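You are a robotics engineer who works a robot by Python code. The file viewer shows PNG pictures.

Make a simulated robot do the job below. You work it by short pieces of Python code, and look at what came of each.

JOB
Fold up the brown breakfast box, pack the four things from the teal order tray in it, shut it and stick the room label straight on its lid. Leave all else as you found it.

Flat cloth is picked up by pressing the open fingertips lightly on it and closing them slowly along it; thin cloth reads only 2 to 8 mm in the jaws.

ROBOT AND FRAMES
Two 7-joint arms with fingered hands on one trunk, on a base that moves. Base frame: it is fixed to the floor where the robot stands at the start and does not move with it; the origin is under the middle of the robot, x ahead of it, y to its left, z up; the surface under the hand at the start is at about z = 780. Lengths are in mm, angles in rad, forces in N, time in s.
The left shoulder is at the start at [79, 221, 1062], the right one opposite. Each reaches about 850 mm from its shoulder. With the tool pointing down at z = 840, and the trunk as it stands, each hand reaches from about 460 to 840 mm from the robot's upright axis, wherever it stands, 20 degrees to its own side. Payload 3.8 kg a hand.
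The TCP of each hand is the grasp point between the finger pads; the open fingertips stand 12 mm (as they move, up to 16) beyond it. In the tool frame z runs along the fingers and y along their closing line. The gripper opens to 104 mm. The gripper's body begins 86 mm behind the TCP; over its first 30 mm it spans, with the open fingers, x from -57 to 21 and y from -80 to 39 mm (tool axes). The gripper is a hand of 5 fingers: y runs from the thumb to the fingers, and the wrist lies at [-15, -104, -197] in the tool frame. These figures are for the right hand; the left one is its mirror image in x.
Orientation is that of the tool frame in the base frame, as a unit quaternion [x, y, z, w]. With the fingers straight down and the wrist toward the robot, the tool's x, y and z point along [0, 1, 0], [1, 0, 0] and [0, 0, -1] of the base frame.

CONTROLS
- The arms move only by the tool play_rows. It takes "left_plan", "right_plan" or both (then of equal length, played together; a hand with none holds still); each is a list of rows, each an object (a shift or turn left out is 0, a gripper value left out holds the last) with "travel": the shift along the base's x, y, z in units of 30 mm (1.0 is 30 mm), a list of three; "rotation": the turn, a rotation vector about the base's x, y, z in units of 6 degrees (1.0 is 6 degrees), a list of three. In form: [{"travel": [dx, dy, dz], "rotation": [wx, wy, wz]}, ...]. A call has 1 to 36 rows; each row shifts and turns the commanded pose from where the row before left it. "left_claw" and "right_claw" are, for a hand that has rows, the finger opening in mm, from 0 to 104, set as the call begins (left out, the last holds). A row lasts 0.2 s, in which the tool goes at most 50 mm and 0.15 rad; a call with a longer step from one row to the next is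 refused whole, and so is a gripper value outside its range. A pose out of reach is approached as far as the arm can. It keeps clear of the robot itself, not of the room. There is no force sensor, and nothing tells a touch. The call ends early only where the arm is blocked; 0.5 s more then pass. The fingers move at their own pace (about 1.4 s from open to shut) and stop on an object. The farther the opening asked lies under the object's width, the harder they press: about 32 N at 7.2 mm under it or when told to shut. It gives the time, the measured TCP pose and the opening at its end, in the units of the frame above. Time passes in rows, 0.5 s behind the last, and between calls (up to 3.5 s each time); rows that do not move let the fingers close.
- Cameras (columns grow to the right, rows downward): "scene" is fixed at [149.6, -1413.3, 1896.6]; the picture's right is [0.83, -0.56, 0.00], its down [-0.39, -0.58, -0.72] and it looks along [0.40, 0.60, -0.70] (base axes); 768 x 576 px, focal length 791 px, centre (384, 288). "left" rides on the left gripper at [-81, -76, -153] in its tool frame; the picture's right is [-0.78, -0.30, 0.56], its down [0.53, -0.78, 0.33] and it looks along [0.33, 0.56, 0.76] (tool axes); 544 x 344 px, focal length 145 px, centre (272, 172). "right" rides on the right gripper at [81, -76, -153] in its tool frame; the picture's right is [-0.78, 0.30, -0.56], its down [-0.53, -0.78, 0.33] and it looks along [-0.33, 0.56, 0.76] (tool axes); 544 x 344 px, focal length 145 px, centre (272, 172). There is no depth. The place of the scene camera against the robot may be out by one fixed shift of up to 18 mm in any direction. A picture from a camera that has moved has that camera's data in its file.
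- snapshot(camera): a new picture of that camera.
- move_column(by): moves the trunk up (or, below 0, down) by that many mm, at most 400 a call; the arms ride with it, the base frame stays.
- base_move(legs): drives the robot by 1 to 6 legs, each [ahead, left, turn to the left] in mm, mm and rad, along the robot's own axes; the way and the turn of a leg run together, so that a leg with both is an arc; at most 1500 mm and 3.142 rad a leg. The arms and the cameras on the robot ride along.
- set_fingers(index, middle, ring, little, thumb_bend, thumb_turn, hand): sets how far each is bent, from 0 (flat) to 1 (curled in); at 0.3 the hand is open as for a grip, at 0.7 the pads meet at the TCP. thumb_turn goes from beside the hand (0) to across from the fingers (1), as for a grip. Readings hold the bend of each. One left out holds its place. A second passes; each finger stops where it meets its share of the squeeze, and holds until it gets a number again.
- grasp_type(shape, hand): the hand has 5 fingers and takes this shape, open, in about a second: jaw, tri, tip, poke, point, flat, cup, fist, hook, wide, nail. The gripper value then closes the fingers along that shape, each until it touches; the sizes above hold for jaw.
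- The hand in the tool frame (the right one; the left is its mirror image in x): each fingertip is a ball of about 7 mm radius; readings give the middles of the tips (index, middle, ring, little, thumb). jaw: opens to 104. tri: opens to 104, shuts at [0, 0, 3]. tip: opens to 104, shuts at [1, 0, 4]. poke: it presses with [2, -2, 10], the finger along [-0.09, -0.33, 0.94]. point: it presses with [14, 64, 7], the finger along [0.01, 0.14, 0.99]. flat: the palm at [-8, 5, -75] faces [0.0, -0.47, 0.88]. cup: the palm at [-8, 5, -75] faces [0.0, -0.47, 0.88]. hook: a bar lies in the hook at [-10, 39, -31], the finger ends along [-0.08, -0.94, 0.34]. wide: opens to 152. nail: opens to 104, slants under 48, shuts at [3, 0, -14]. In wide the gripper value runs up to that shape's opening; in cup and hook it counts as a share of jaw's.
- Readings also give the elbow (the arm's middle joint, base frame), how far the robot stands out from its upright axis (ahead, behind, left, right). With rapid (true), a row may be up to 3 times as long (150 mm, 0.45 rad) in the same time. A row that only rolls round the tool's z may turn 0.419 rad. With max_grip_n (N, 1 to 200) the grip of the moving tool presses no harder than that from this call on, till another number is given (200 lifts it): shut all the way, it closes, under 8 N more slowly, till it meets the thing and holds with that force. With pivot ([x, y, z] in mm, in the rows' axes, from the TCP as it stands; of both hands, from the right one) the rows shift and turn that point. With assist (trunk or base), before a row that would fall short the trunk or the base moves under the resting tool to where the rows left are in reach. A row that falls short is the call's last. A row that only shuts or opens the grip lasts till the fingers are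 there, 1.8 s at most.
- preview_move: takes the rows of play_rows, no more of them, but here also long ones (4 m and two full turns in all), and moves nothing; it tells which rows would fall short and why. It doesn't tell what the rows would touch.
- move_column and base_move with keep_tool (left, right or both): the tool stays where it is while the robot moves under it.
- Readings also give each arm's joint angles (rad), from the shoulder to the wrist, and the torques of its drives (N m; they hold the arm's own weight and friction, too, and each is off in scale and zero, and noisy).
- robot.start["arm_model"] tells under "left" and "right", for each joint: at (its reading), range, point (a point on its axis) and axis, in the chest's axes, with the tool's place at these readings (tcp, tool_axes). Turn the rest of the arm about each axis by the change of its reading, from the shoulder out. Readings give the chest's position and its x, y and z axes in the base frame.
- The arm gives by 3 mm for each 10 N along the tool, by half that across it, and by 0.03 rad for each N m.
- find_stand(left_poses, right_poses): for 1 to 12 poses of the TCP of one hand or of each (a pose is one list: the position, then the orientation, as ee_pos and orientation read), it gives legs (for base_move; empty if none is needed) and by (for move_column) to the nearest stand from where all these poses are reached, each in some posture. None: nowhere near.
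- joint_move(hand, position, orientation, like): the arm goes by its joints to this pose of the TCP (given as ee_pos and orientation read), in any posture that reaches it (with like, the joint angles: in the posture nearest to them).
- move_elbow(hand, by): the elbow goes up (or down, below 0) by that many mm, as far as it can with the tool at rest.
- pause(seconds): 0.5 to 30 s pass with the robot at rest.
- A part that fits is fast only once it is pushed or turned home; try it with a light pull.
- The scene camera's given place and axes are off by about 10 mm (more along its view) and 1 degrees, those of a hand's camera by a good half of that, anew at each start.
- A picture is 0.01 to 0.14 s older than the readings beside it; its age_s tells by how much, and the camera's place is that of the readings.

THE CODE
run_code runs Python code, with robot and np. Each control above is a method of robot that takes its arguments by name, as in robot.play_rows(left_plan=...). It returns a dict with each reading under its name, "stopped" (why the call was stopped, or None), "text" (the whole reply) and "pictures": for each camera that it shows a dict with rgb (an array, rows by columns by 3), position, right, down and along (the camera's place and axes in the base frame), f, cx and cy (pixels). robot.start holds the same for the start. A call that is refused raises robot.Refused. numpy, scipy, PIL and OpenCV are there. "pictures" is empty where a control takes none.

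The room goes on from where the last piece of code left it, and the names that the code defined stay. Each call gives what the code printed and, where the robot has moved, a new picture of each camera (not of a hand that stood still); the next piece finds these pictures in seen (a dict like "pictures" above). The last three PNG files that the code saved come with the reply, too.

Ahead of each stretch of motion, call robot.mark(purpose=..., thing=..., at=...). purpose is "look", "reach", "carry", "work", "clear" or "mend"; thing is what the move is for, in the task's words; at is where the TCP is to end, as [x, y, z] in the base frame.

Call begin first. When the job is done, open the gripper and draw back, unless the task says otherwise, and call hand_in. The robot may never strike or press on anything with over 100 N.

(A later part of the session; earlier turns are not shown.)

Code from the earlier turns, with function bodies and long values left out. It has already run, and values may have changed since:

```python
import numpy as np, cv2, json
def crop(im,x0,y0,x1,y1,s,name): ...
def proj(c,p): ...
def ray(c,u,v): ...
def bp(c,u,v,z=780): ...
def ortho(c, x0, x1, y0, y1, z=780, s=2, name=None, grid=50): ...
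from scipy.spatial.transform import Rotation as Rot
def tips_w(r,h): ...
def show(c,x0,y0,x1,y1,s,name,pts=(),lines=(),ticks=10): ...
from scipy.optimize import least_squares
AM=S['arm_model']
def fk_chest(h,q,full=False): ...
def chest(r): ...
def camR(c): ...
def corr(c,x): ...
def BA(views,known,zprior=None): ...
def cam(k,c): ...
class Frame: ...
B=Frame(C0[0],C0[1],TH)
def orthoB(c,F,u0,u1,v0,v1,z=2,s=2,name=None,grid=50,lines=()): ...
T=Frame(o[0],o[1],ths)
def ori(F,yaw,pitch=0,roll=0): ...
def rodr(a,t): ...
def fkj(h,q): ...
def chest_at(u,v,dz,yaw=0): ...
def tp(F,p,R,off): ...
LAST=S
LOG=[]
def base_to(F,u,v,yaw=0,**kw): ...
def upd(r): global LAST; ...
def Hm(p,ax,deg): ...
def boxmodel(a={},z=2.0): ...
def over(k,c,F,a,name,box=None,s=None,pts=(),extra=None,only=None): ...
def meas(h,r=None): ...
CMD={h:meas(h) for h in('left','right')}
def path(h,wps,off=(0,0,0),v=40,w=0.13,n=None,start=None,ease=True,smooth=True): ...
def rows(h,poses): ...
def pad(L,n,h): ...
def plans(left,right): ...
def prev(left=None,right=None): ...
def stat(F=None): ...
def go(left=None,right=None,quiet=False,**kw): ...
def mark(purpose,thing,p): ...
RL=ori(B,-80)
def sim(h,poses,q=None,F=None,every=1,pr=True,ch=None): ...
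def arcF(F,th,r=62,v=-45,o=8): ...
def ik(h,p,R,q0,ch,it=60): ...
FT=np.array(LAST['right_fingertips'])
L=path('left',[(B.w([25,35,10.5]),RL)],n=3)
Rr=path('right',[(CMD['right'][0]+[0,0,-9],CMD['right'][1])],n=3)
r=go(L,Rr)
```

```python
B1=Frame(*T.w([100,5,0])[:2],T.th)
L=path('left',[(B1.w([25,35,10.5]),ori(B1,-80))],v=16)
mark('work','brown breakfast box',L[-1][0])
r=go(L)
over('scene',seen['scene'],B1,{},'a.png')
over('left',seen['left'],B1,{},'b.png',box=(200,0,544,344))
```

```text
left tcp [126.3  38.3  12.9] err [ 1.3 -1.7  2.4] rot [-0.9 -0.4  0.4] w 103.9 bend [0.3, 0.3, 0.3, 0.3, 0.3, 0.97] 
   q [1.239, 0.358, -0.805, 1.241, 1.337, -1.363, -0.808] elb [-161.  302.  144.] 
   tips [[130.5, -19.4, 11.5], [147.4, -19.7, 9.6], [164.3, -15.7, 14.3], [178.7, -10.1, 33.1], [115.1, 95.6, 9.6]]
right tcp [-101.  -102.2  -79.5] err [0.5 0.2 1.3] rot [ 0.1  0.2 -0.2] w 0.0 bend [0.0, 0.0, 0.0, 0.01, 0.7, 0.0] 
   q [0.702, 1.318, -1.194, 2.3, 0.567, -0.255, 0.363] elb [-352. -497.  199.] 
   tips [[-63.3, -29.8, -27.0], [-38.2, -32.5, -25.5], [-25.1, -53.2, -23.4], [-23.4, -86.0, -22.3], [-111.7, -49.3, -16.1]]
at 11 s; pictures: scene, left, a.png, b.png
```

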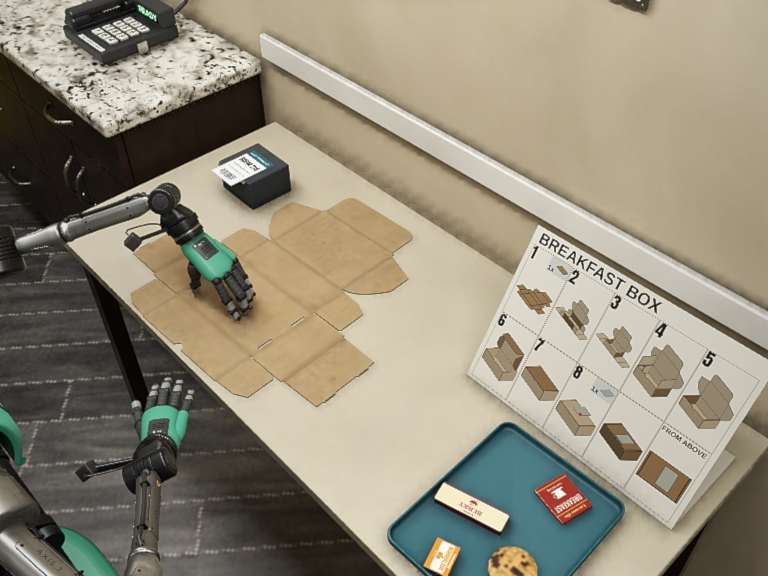

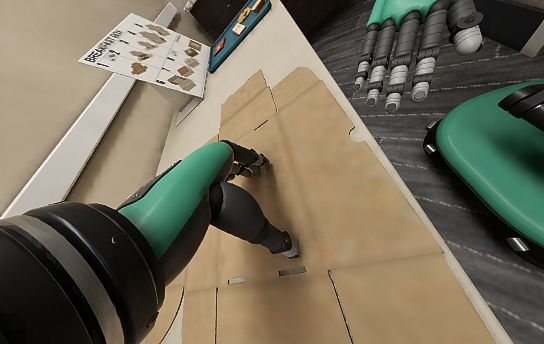

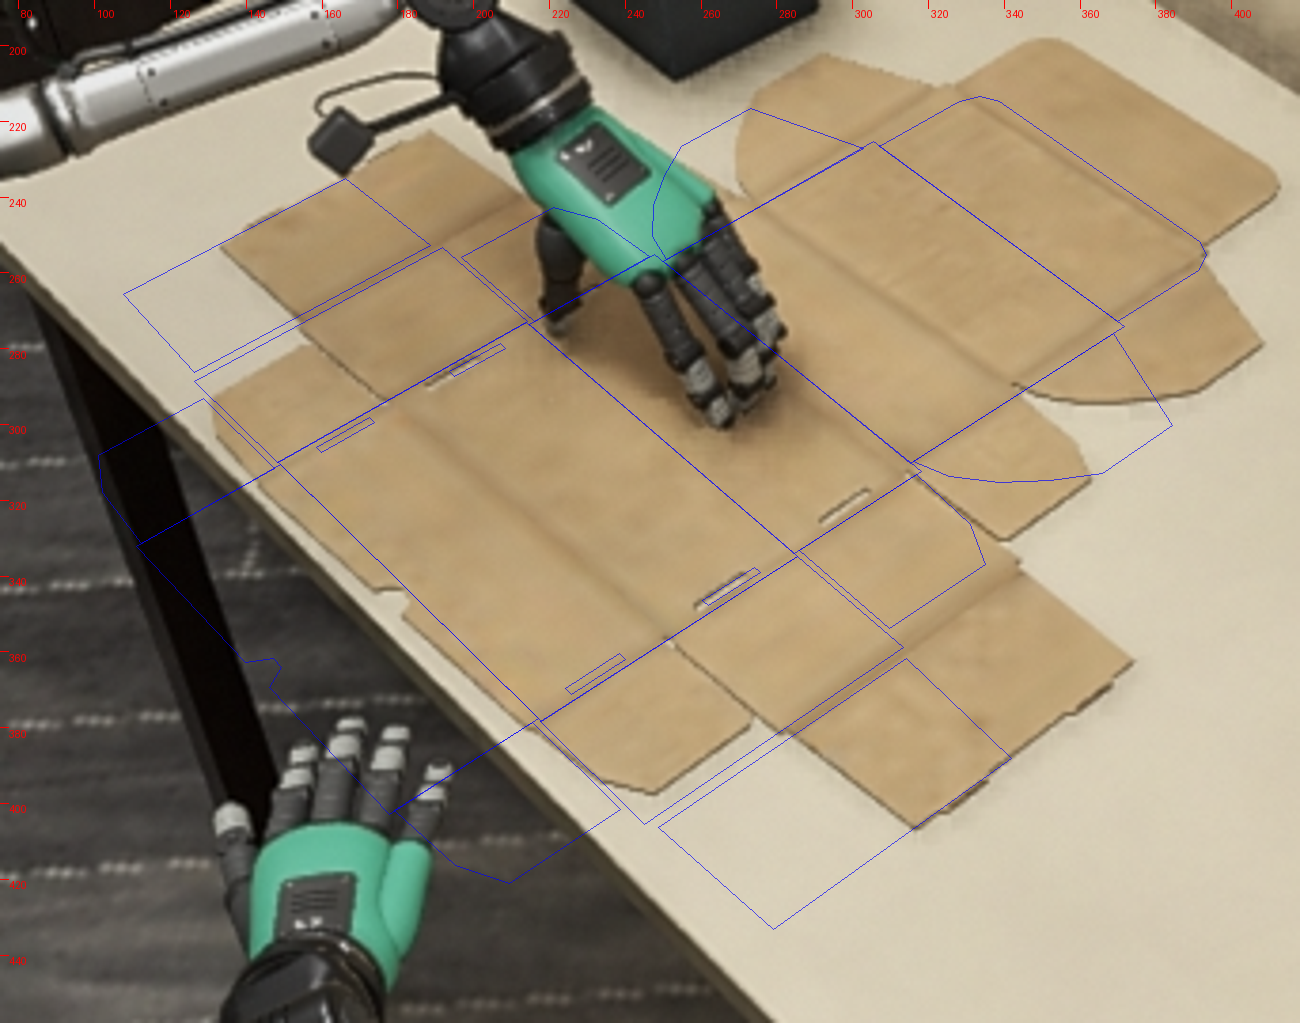

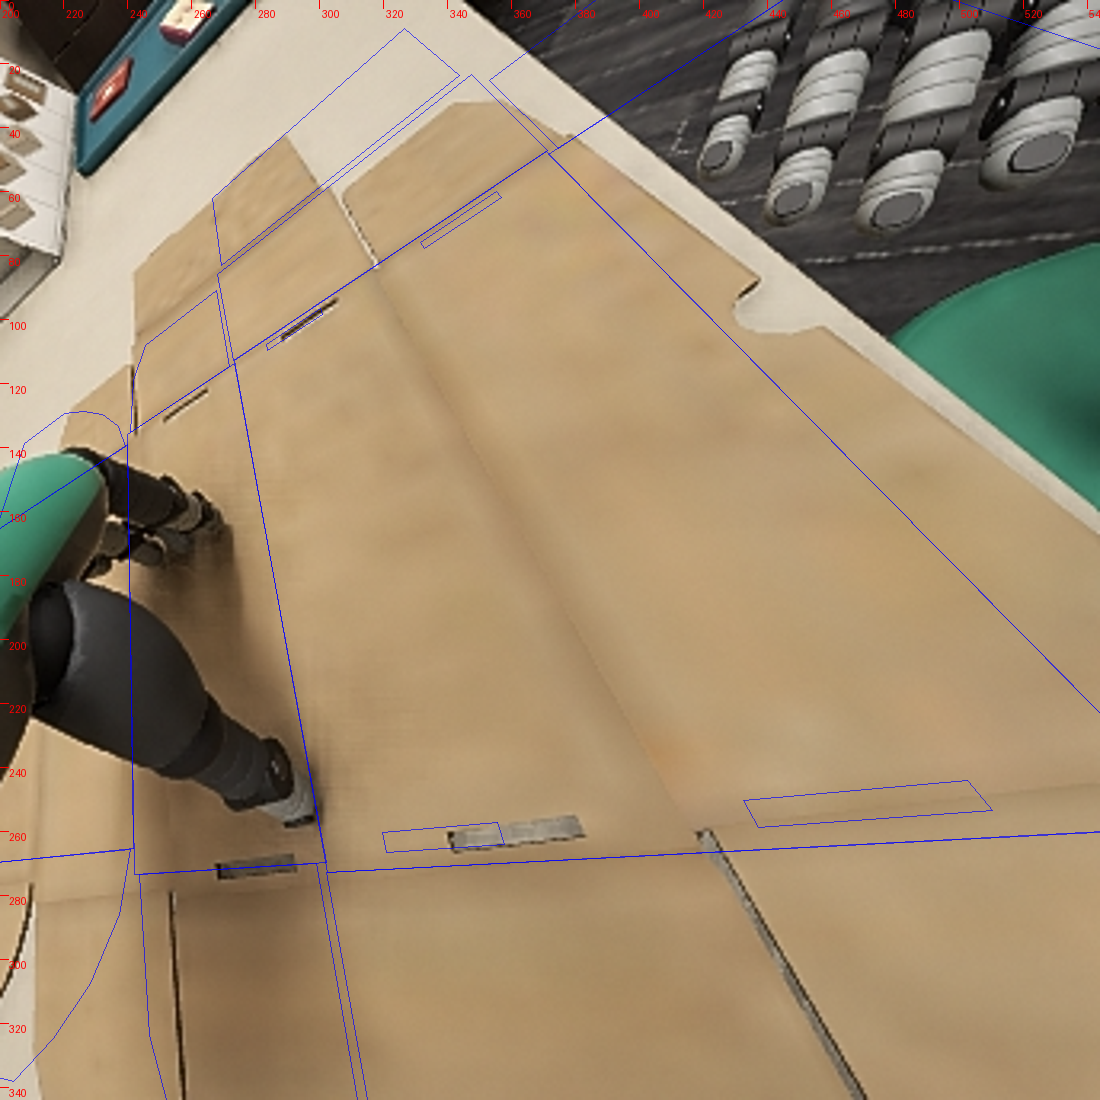

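```python
def pic(k):
    p=LAST.get('pictures') or {}
    return p[k] if k in p else robot.snapshot(camera=k)['pictures'][k]
MIR=np.array([-1,1,1.]);FTL=FT*MIR
RL=ori(B,-80,0,-4)
print(B.l(B.w([52,12,11])+(FTL-FTL[1])@RL.T).round(1))
mark('mend','brown breakfast box',tp(B,[52,12,10],RL,FTL[1]))
p,R=CMD['left']
L1=path('left',[(tp(B,[52,12,48],RL,FTL[1]),RL)],v=30)
L2=path('left',[(B.w([52,12,9.5]),RL)],off=FTL[1],start=L1[-1],v=14)
print(T.l(p),T.l(L1[-1][0]),T.l(L2[-1][0]))
sim('left',L1+L2,every=3);prev(L1+L2)
```

```text
[[28.7 20.4 15. ]
 [52.  12.  11. ]
 [73.3 24.  14.6]
 [89.5 51.5 22.6]
 [-4.1 52.5 42.3]]
[125.   40.   10.5] [187.32  121.917  29.807] [187.32  121.917  -8.693]
1 0.0 [ 1.26  0.36 -0.81  1.19  1.36 -1.38 -0.84] mg 0.63 j 6 elb [-159.  301.  151.] wr [131. 156. 210.]
4 0.0 [ 1.43  0.3  -0.79  0.79  1.44 -1.46 -1.06] mg 0.55 j 6 elb [-137.  286.  193.] wr [184. 220. 223.]
7 0.0 [ 1.46  0.27 -0.81  0.65  1.45 -1.44 -1.14] mg 0.57 j 6 elb [-133.  276.  199.] wr [193. 230. 206.]
9 0.0 [ 1.44  0.26 -0.82  0.61  1.46 -1.41 -1.18] mg 0.58 j 4 elb [-133.  272.  195.] wr [193. 230. 187.]
every row is in reach
left fingertips at the last pose, as now bent (base frame): [[543.0, -299.0, 769.0], [560.0, -295.0, 767.0], [576.0, -289.0, 769.0], [590.0, -280.0, 787.0], [507.0, -188.0, 769.0]]
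at 11 s; pictures: scene
```

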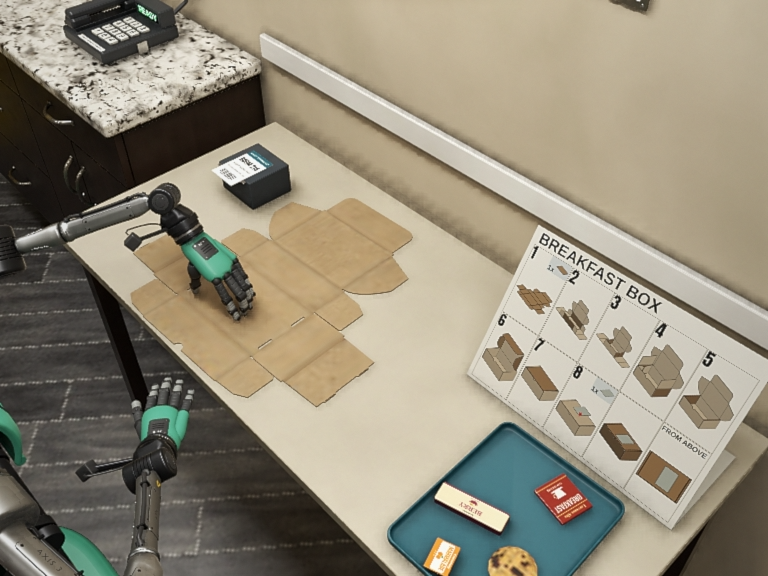

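```python
RL=ori(B,-80,0,5)
print(B.l(B.w([52,12,11])+(FTL-FTL[1])@RL.T).round(1))
L1=path('left',[(CMD['left'][0]+[8,8,14],CMD['left'][1]),(tp(B,[52,12,48],RL,FTL[1]),RL)],v=32)
go(L1,quiet=True)
r=upd(robot.grasp_type(shape='flat',hand='left'))
L2=path('left',[(B.w([52,12,22]),RL,16),(B.w([52,12,7.5]),RL,6)],off=FTL[1])
r=go(L2);print(r['left_fingertips'],r['left_joint torques'],LOG[-2]['left_joint torques'])
```

```text
[[28.4 20.3 11.6]
 [52.  12.  11. ]
 [72.4 23.8 18.2]
 [87.2 51.1 29.3]
 [-8.4 51.7 34.4]]
left tcp [191.3 123.4 -11.9] err [1.1 0.9 0.5] rot [-0.3 -0.  -0.2] w 0.0 bend [0.0, 0.0, 0.0, 0.03, 0.7, 0.0] 
   q [1.306, 0.347, -0.745, 0.908, 1.34, -1.321, -1.124] elb [-155.  300.  162.] 
   tips [[199.3, 27.8, 9.9], [222.7, 20.9, 9.4], [241.8, 35.5, 15.6], [256.4, 63.6, 26.8], [160.2, 59.8, 32.1]]
right tcp [-100.2 -102.6  -79.8] err [ 1.3 -0.2  1. ] rot [-0.1  0.2 -0.2] w 0.0 bend [0.01, 0.0, 0.0, 0.02, 0.7, 0.0] 
   q [0.702, 1.318, -1.194, 2.3, 0.567, -0.255, 0.363] elb [-352. -497.  199.] 
   tips [[-62.2, -29.3, -27.7], [-37.4, -32.8, -26.0], [-24.2, -53.6, -23.9], [-22.3, -86.5, -24.0], [-110.8, -49.7, -16.4]]
[[-10.4, 95.3, -22.2], [10.9, 107.0, -19.8], [33.1, 96.7, -24.2], [54.2, 72.4, -33.7], [-39.8, 55.9, -47.3]] [19.01, 1.99, 1.49, 5.44, 0.26, 0.28, -0.17] [21.16, 1.48, 2.23, 4.99, 0.47, 0.55, -0.09]
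at 16 s; pictures: scene, left
```

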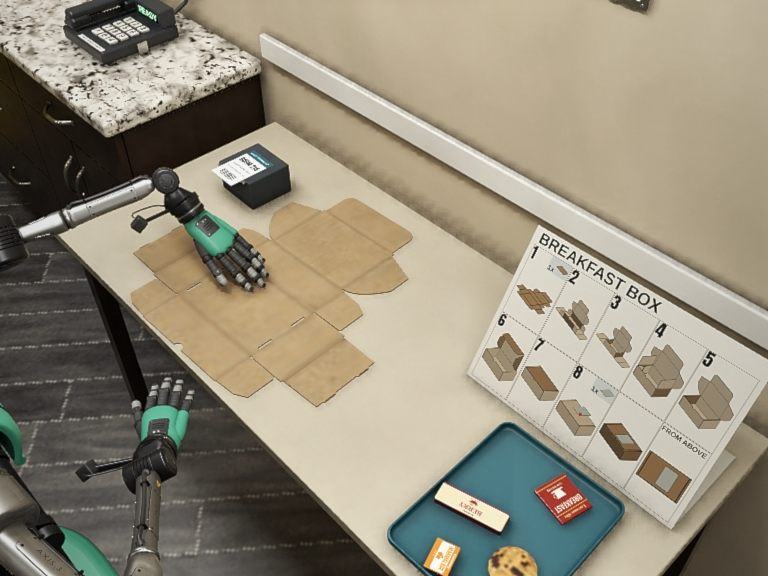

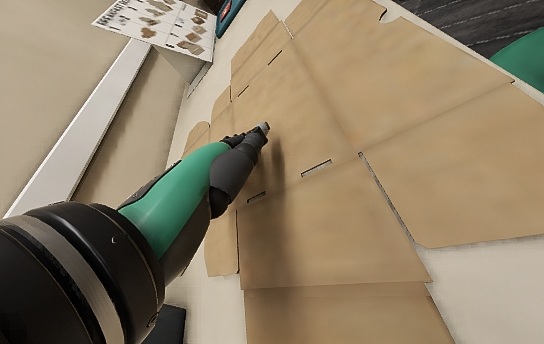

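```python
L=path('left',[(B.w([52,12,4.5]),RL)],off=FTL[1],n=1)
L+=path('left',[(B1.w([52,12,4.5]),ori(B1,-80,0,5))],off=FTL[1],v=16,start=L[-1])
mark('work','brown breakfast box',L[-1][0])
r=go(L);print(r['left_joint torques'])
over('scene',pic('scene'),B1,{},'a.png')
```

```text
left tcp [125.6 120.2 -13.6] err [1.1 0.4 1.8] rot [-0.5 -0.1  0.6] w 96.2 bend [0.0, 0.0, 0.0, 0.02, 0.7, 0.0] 
   q [1.117, 0.541, -0.74, 1.353, 1.363, -1.316, -0.948] elb [-192.  354.  132.] 
   tips [[129.0, 23.4, 10.8], [153.6, 18.0, 8.7], [173.7, 31.1, 14.3], [190.3, 57.8, 25.7], [92.8, 57.6, 30.5]]
right tcp [-100.1 -102.8  -79.7] err [ 1.4 -0.5  1.1] rot [ 0.1  0.2 -0.2] w 0.0 bend [0.01, 0.0, 0.0, 0.01, 0.7, 0.0] 
   q [0.702, 1.316, -1.194, 2.297, 0.567, -0.253, 0.361] elb [-351. -498.  196.] 
   tips [[-62.8, -29.4, -27.3], [-37.3, -33.1, -25.7], [-24.2, -53.9, -23.6], [-21.8, -87.9, -23.0], [-110.8, -50.0, -16.3]]
[15.6, 3.31, 1.69, 4.81, 0.02, -0.4, -0.29]
at 18 s; pictures: scene, left, a.png
```

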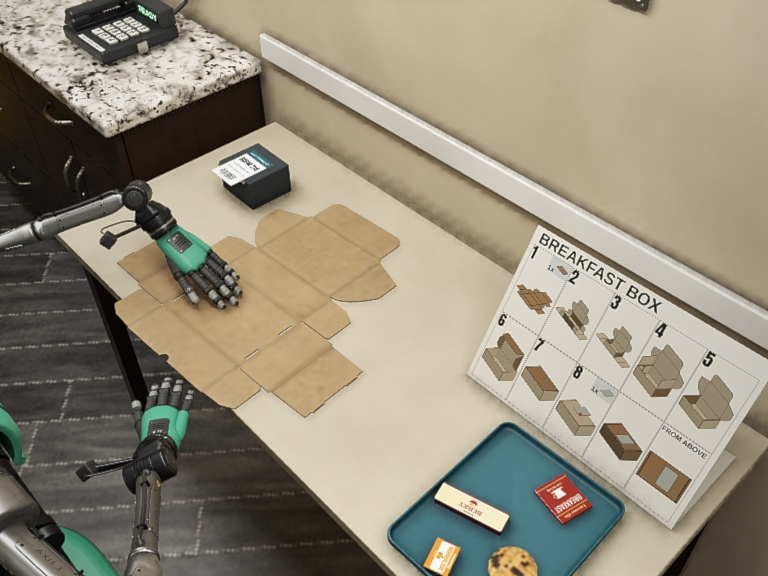

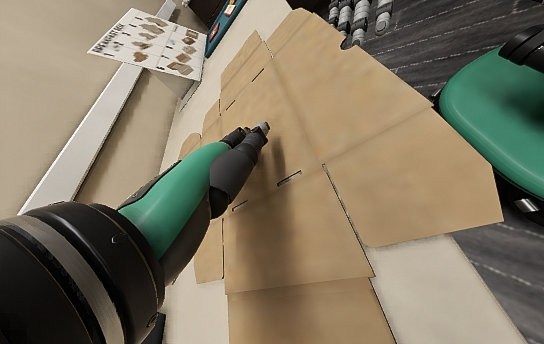

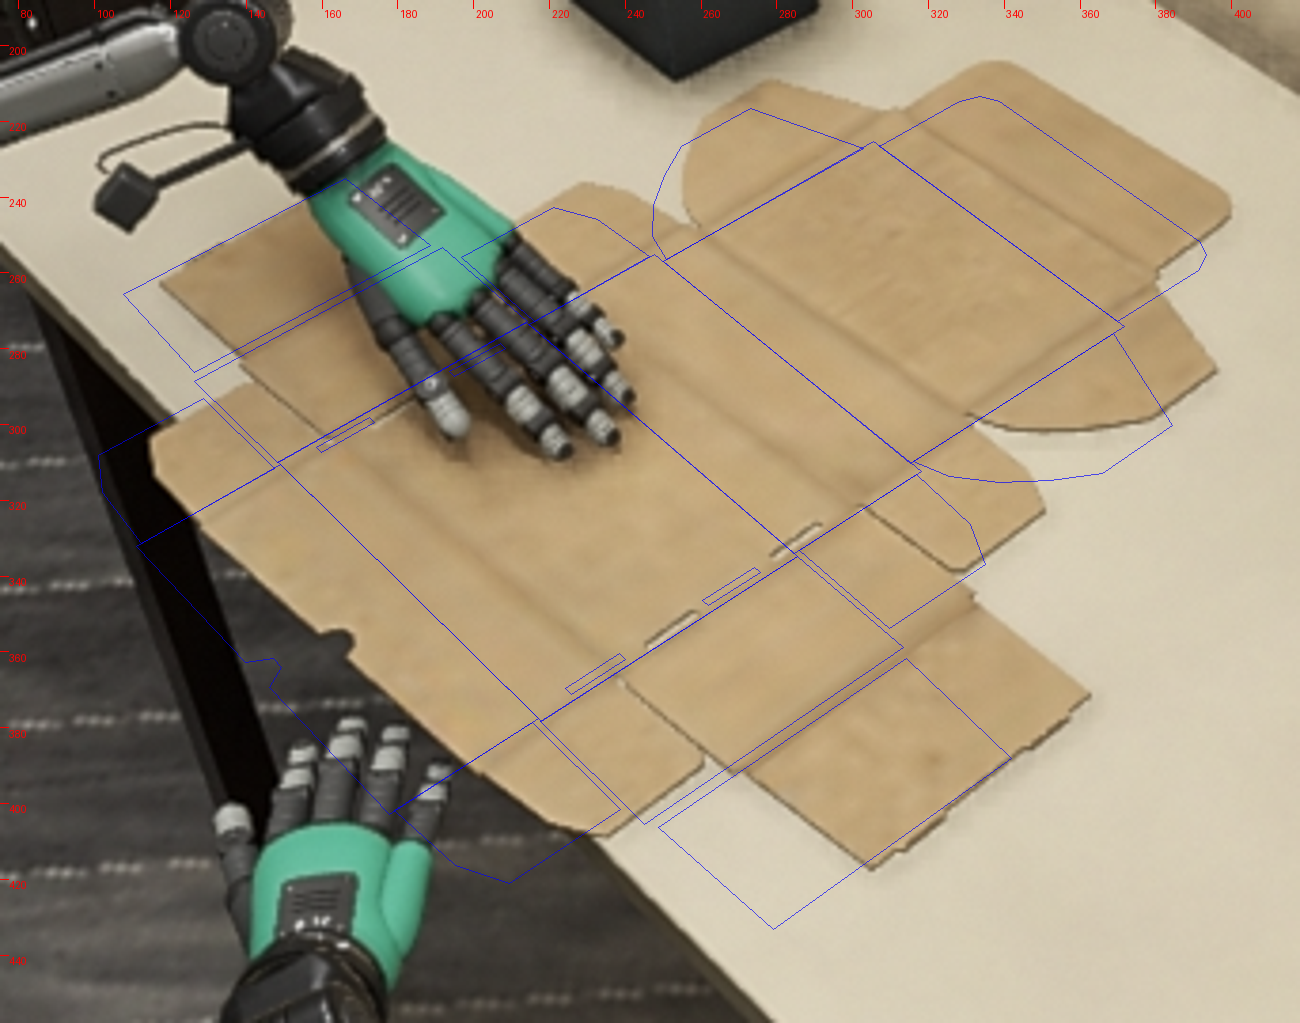

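```python
def fitbox(obs,F0,a0={},free=(),pose=True,tilt=False):
    """obs: (camera key, camera dict, panel, vertex, (u,v))"""
    l=T.l(F0.o);x0=np.r_[l[0],l[1],np.degrees(F0.th-T.th),[a0.get(k,0.) for k in free]]
    def un(x):
        F=Frame(*T.w([x[0],x[1],0])[:2],T.th+np.radians(x[2])) if pose else F0
        a=dict(a0);a.update(zip(free,x[3:]));return F,a
    def f(x):
        F,a=un(x);m=boxmodel(a)
        return np.concatenate([proj(cam(k,c),F.w(m[n][i]))-uv for k,c,n,i,uv in obs]+[(x-x0)*0.003])
    s=least_squares(f,x0);F,a=un(s.x)
    print('pose',T.l(F.o).round(1)[:2],round(np.degrees(F.th-T.th),1),{k:round(float(v),1) for k,v in a.items()},'res',s.fun[:2*len(obs)].round(1))
    return F,a
c=pic('scene');s_=1300/343
z=lambda x,y:(75+x/s_,188+y/s_)
B2,_=fitbox([('scene',c,'IR',1,z(871,870)),('scene',c,'IR',2,z(1091,696)),('scene',c,'IL',1,z(159,283)),('scene',c,'dR',5,z(1217,370)),('scene',c,'dL',5,z(771,80))],B1)
over('left',pic('left'),B2,{},'a.png',box=(180,0,544,344))
```

```text
pose [135.8   3.4] 3.3 {} res [ 0.2  0.2 -0.4  0.   0.5  0.1 -0.1 -0.1 -0.3 -0.2]
at 18 s; pictures: a.png
```

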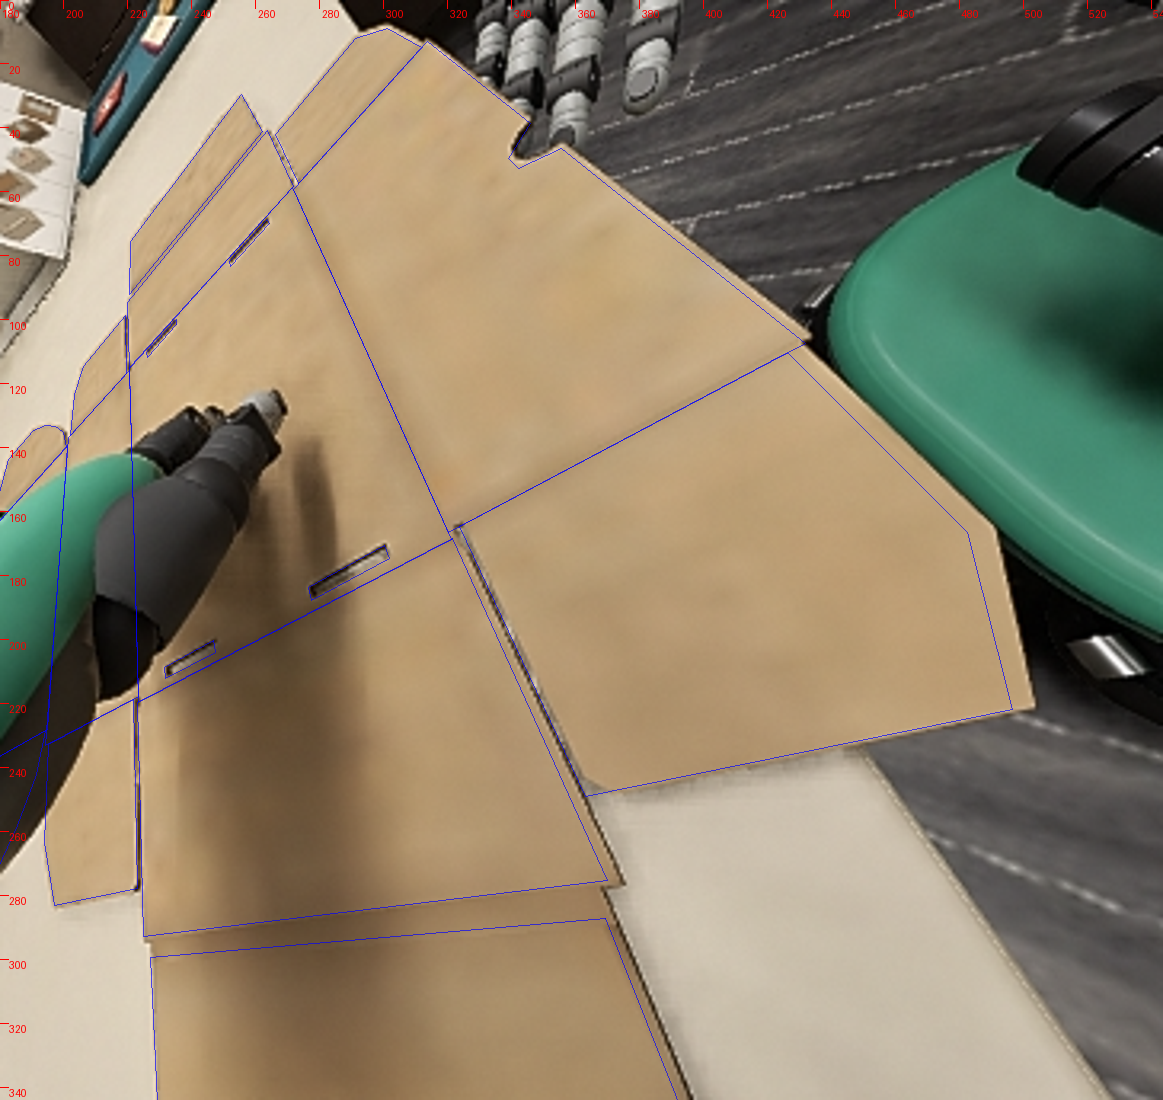

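```python
p,R=CMD['left']
L=[(p+[0,0,-4.5],R)]
L+=path('left',[(p+[0,0,-4.5]+T.R@[-38,0,0],R)],v=12,start=L[-1])
mark('work','brown breakfast box',L[-1][0])
r=go(L);print(r['left_joint torques'])
B3=Frame(*T.w([98,3.4,0])[:2],B2.th)
over('scene',pic('scene'),B3,{},'a.png',box=(75,188,418,458),s=3.8)
```

```text
left tcp [ 87.4 119.2 -16.5] err [ 0.8 -0.6  3.4] rot [-1.  -0.7  0.6] w 96.2 bend [0.0, 0.0, 0.0, 0.01, 0.7, 0.0] 
   q [1.014, 0.634, -0.716, 1.553, 1.358, -1.29, -0.867] elb [-221.  375.  118.] 
   tips [[90.5, 22.5, 8.7], [115.9, 15.9, 7.8], [135.1, 30.3, 12.6], [151.9, 55.3, 26.9], [54.1, 56.9, 27.8]]
right tcp [-100.3 -102.8  -79.6] err [ 1.2 -0.4  1.2] rot [ 0.1  0.2 -0.2] w 0.0 bend [0.0, 0.0, 0.0, 0.02, 0.7, 0.0] 
   q [0.702, 1.316, -1.194, 2.297, 0.567, -0.253, 0.361] elb [-351. -498.  196.] 
   tips [[-63.0, -29.4, -27.2], [-37.5, -33.1, -25.6], [-24.4, -53.9, -23.5], [-22.1, -86.8, -23.8], [-111.0, -49.9, -16.2]]
[12.13, 3.9, 0.77, 3.74, -0.05, -1.08, -0.36]
at 19 s; pictures: scene, left, a.png
```

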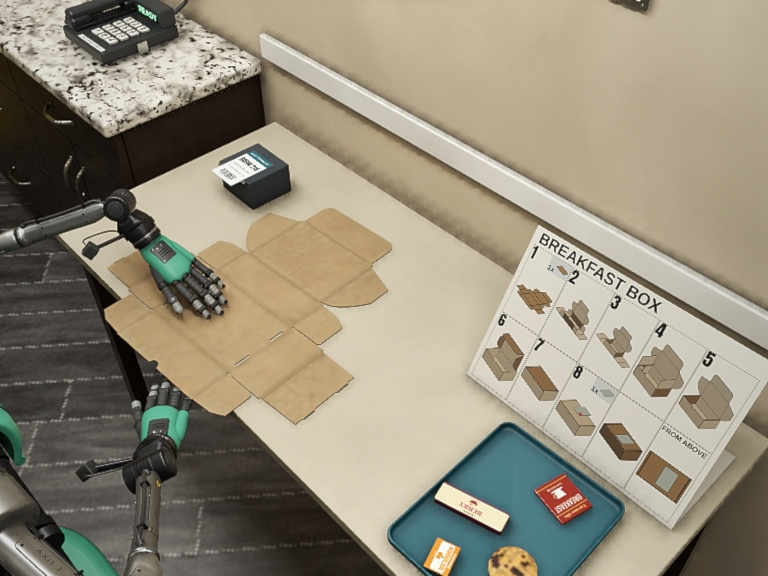

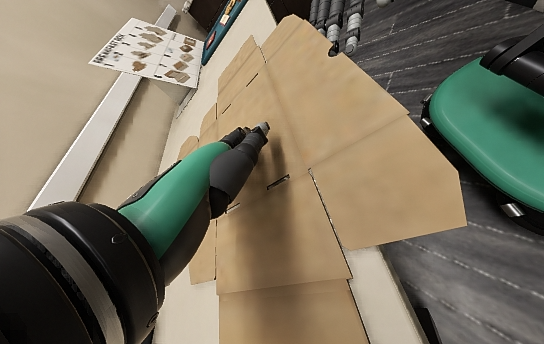

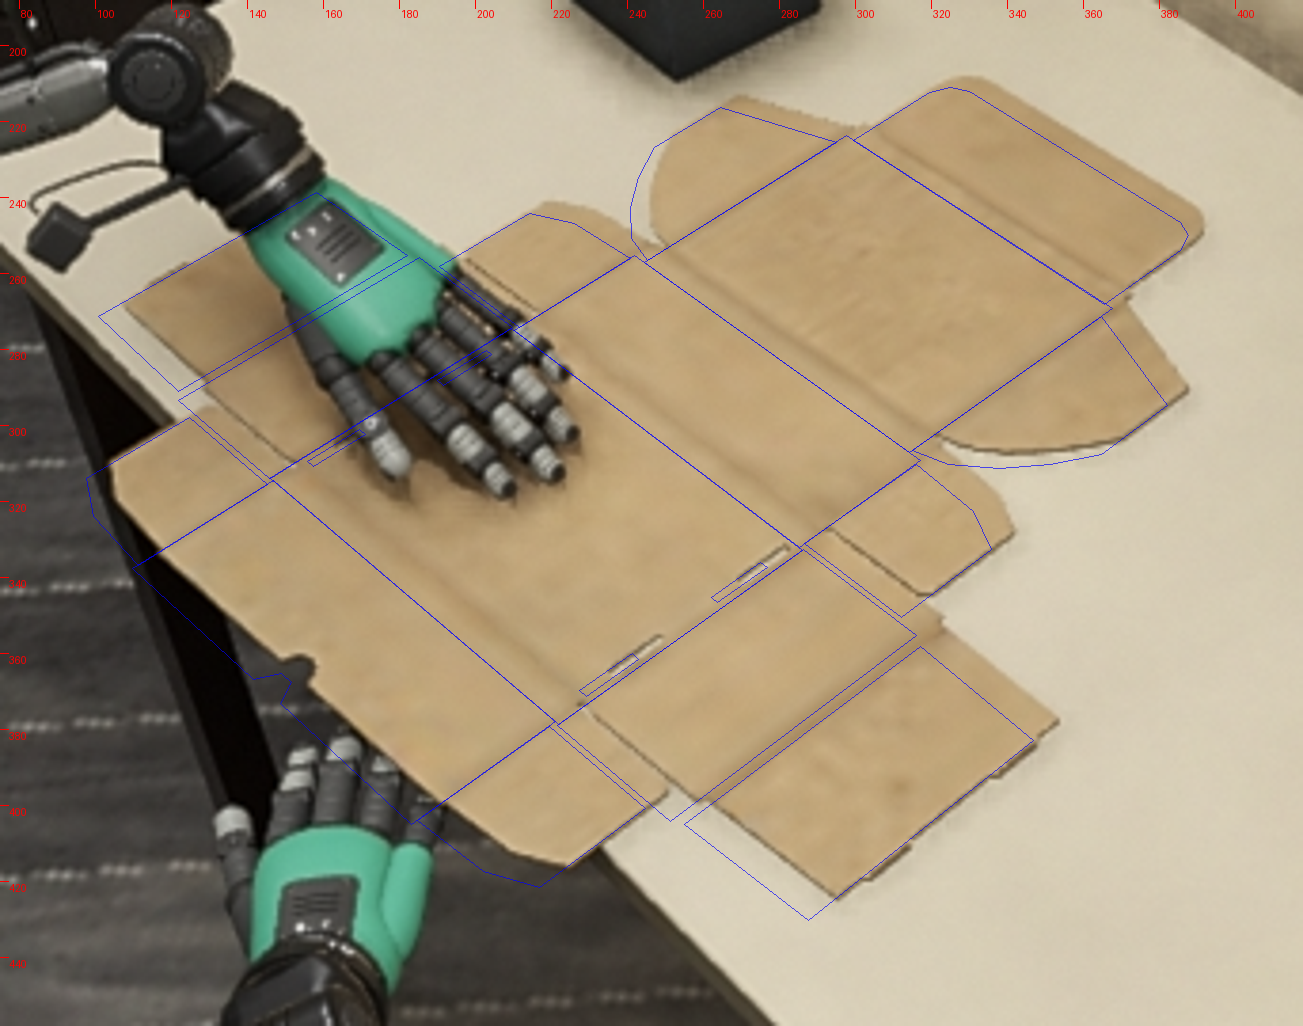

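```python
c=pic('scene');z=lambda x,y:(75+x/3.8,188+y/3.8)
B3,_=fitbox([('scene',c,'IR',1,z(838,899)),('scene',c,'IR',2,z(1060,721)),('scene',c,'IL',1,z(124,304)),('scene',c,'dR',5,z(1189,389)),('scene',c,'dL',5,z(739,95))],B3)
# generic: put the hand so that its deepest tip touches the outer face of a hinged panel
def panel_axes(name,th):
    t=np.radians(th)
    if name=='F': return np.array([-77,0,1.]),np.array([-np.cos(t),0,np.sin(t)]),np.array([np.sin(t),0,np.cos(t)]),np.array([0,1.,0])
    if name=='B': return np.array([77,0,1.]),np.array([np.cos(t),0,np.sin(t)]),np.array([-np.sin(t),0,np.cos(t)]),np.array([0,1.,0])
    s=1 if name=='OL' else -1
    return np.array([0,s*118,1.]),np.array([0,s*np.cos(t),np.sin(t)]),np.array([0,-s*np.sin(t),np.cos(t)]),np.array([1.,0,0])
def touch(F,axes,R,pts,ref,r,a,rad=8.):
    h,d,n,ax=axes;Q=np.asarray(pts)@(F.R.T@R).T;q=(F.R.T@R)@np.asarray(ref)
    t=h+d*(r-q@d)+ax*(a-q@ax)+n*(-rad-(Q@n).max())
    return F.w(t),R
def frontpose(F,th,r=60):
    R=ori(F,np.interp(th,[0,90],[52,45]),np.interp(th,[0,90,130],[20,10,0]))
    return touch(F,panel_axes('F',th),R,FT[:4],FT[2],r,-55)
for th in(-10,0,30,60,90,110,130):
    p,R=frontpose(B3,th);print(th,B3.l(p+FT@R.T).round().tolist(),T.l(p+FT@R.T)[3].round())
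A=path('right',[frontpose(B3,th)+(14,) for th in range(-10,111,10)])
print(len(A));sim('right',A,every=2);prev(None,A)
```

```text
pose [113.8   3.5] 3.5 {} res [ 0.1  0.  -0.2 -0.1 -0.2 -0.  -0.  -0.1  0.2  0.1]
-10 [[-171.0, -30.0, -24.0], [-146.0, -34.0, -22.0], [-134.0, -55.0, -20.0], [-134.0, -88.0, -19.0], [-221.0, -47.0, -13.0]] [-15. -93. -19.]
0 [[-174.0, -30.0, -11.0], [-149.0, -34.0, -10.0], [-137.0, -55.0, -8.0], [-137.0, -88.0, -7.0], [-223.0, -47.0, -0.0]] [-18. -93.  -7.]
30 [[-169.0, -29.0, 19.0], [-145.0, -33.0, 20.0], [-133.0, -55.0, 23.0], [-135.0, -88.0, 25.0], [-219.0, -43.0, 33.0]] [-15. -93.  25.]
60 [[-149.0, -27.0, 45.0], [-124.0, -33.0, 46.0], [-114.0, -55.0, 49.0], [-117.0, -88.0, 53.0], [-199.0, -39.0, 61.0]] [  3. -91.  53.]
90 [[-119.0, -26.0, 58.0], [-95.0, -33.0, 57.0], [-85.0, -55.0, 61.0], [-89.0, -87.0, 66.0], [-168.0, -35.0, 76.0]] [ 31. -89.  66.]
110 [[-98.0, -26.0, 57.0], [-74.0, -33.0, 56.0], [-64.0, -55.0, 60.0], [-67.0, -87.0, 67.0], [-146.0, -34.0, 79.0]] [ 52. -87.  67.]
130 [[-79.0, -27.0, 49.0], [-55.0, -33.0, 47.0], [-45.0, -55.0, 52.0], [-47.0, -86.0, 62.0], [-126.0, -33.0, 75.0]] [ 72. -86.  62.]
12
1 0.0 [ 0.76  1.32 -1.24  2.28  0.65 -0.23  0.29] mg 0.24 j 4 elb [-350. -499.  201.] wr [-177. -252.   71.]
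3 0.0 [ 0.81  1.37 -1.23  2.34  0.72 -0.28  0.28] mg 0.17 j 4 elb [-353. -504.  216.] wr [-178. -252.   96.]
5 0.0 [ 0.86  1.39 -1.19  2.42  0.77 -0.4   0.33] mg 0.1 j 4 elb [-353. -506.  224.] wr [-177. -244.  130.]
7 0.0 [ 0.94  1.37 -1.14  2.44  0.87 -0.54  0.33] mg 0.07 j 4 elb [-344. -504.  225.] wr [-166. -234.  161.]
9 0.0 [ 1.01  1.3  -1.1   2.41  0.96 -0.69  0.33] mg 0.1 j 4 elb [-325. -497.  217.] wr [-146. -223.  187.]
11 0.0 [ 1.11  1.18 -1.08  2.32  1.07 -0.87  0.29] mg 0.19 j 4 elb [-296. -484.  205.] wr [-114. -209.  209.]
12 0.0 [ 1.13  1.15 -1.08  2.29  1.1  -0.92  0.28] mg 0.22 j 4 elb [-287. -479.  203.] wr [-104. -205.  215.]
every row is in reach
right fingertips at the last pose, as now bent (base frame): [[383.0, -417.0, 838.0], [409.0, -420.0, 836.0], [423.0, -438.0, 840.0], [428.0, -472.0, 847.0], [338.0, -435.0, 860.0]]
at 19 s; pictures: scene
```

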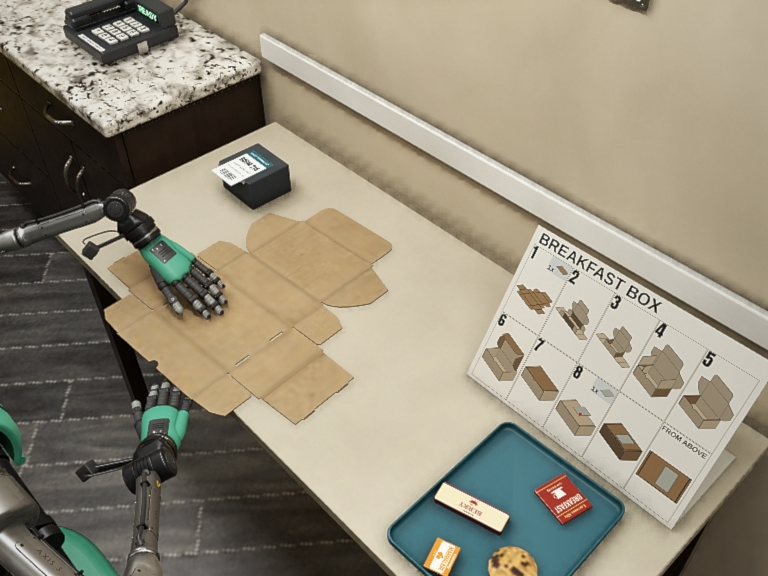

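```python
RL=ori(B3,-85,0,5)
p,R=CMD['left'];tip=p+R@FTL[1]
L=path('left',[(tip+[3,0,16],R,16),(B3.w([50,15,20]),RL,25),(B3.w([55,15,2.5]),RL,10)],off=FTL[1])
mark('reach','brown breakfast box',L[-1][0])
go(L,quiet=True)
A=path('right',[frontpose(B3,th,np.interp(th,[0,60],[64,60]))+(14,) for th in range(-10,111,10)])
mark('work','front wall of the box',A[-1][0])
r=go(None,A)
over('scene',pic('scene'),B3,{'F':110},'a.png',box=(75,188,418,458),s=3.8)
```

```text
left tcp [147.8 123.4  -6.5] err [ 4.9 -1.9 10.9] rot [-2.4 -0.1  1.8] w 95.9 bend [0.0, 0.02, 0.0, 0.01, 0.33, 0.03] 
   q [1.168, 0.482, -0.717, 1.199, 1.389, -1.332, -1.04] elb [-182.  340.  142.] 
   tips [[154.8, 27.3, 23.2], [175.4, 23.4, 16.1], [195.3, 35.0, 24.4], [212.4, 60.4, 37.9], [117.0, 60.8, 40.5]]
right tcp [ -37.6 -105.5   24.7] err [-2.5 -0.9 -2.8] rot [-0.   0.2  0.1] w 0.0 bend [0.01, 0.0, 0.0, 0.04, 0.7, 0.0] 
   q [1.145, 1.161, -1.108, 2.293, 1.093, -0.906, 0.279] elb [-287. -482.  205.] 
   tips [[15.3, -29.4, 54.0], [39.4, -34.7, 52.6], [48.9, -55.3, 56.5], [49.0, -89.5, 62.3], [-32.5, -40.3, 76.3]]
at 24 s; pictures: scene, right, left, a.png
```

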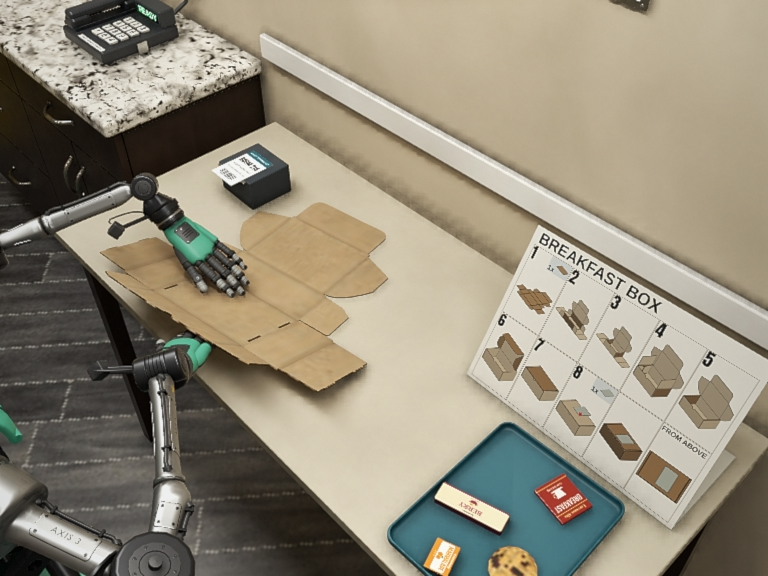

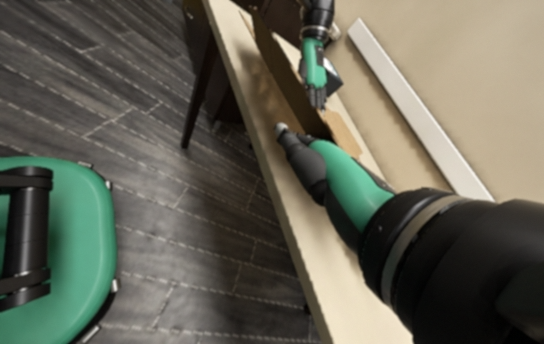

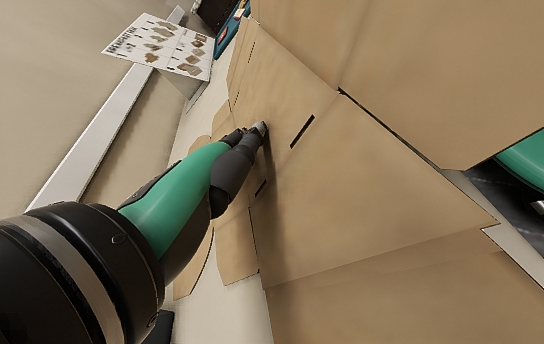

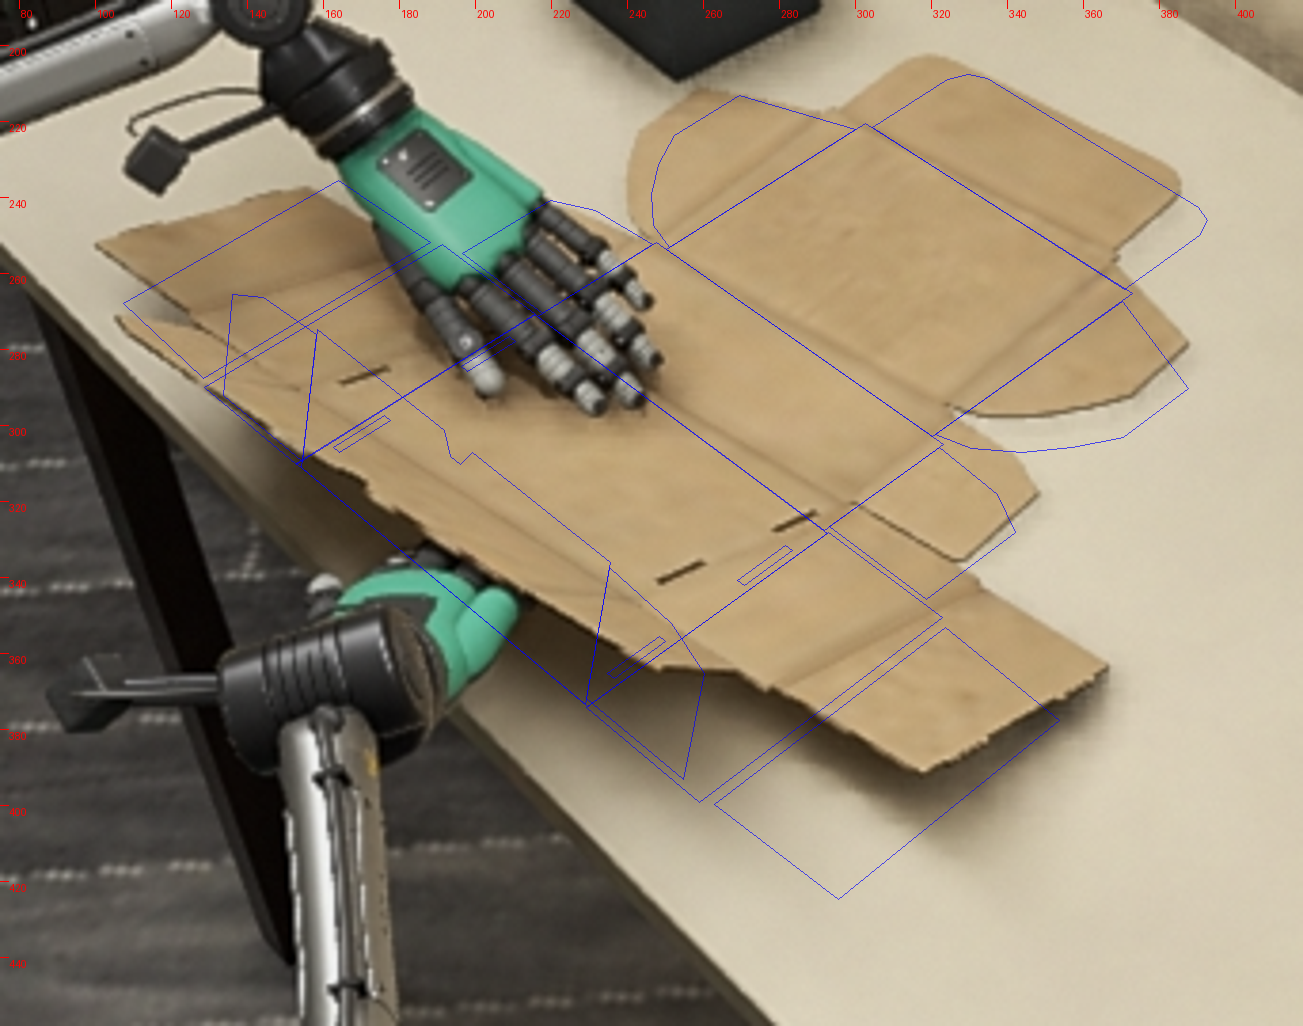

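```python
_bm=boxmodel
def boxmodel(a={},z=2.0):
    m=_bm(a,z);t=a.get('tilt',0.)
    if t:
        M=Hm([a.get('piv',77),0,0],[0,1,0],t);m={k:v@M[:3,:3].T+M[:3,3] for k,v in m.items()}
    return m
c=pic('scene');cl=pic('left');cr=pic('right');z=lambda x,y:(75+x/3.8,188+y/3.8)
show(cam('left',cl),180,0,544,344,3.4,'b.png',ticks=20)
show(cam('right',cr),180,0,380,200,6,'c.png',pts=tips_w(LAST,'right'))
obs=[('scene',c,'IR',1,z(922,773)),('scene',c,'IR',2,z(1110,668)),('scene',c,'IL',1,z(95,246)),('scene',c,'dR',5,z(1189,345)),('scene',c,'dR',4,z(1133,397)),('scene',c,'dL',5,z(698,88)),
 ('scene',c,'eBR',2,z(1041,494)),('scene',c,'OR',1,z(768,690)),('scene',c,'eFR',2,z(662,670)),('scene',c,'eFL',2,z(115,318)),
 ('left',cl,'floor',0,(339,90)),('left',cl,'OL',1,(501,224))]
B4,a4=fitbox(obs,B3,{'tilt':20,'B':20,'F':30},free=('tilt','B','F','OL','OR','IL','IR'))
over('scene',c,B4,a4,'a.png',box=(75,188,418,458),s=3.8,pts=tips_w(LAST,'right'))
print(LAST['left_joint torques'],LAST['right_joint torques'])
```

```text
pose [119.5   0.6] 9.7 {'tilt': 22.5, 'B': 22.1, 'F': 20.5, 'OL': 0.1, 'OR': -2.6, 'IL': 0.7, 'IR': 4.3} res [-0.3 -0.8 -1.6  0.4 -1.9 -0.2 -2.  -0.2 -2.2 -0.3 -1.4  0.7 -2.2 -0.  -1.1 -0.4 -0.9 -0.8 -1.6 -0.2 -0.1  1.5 -0.8 -1.1]
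[7.04, 3.3, -2.61, 2.17, -1.06, -3.64, -1.04] [13.77, 0.95, 10.48, 0.81, -1.25, 2.43, 0.12]
at 24 s; pictures: b.png, c.png, a.png
```

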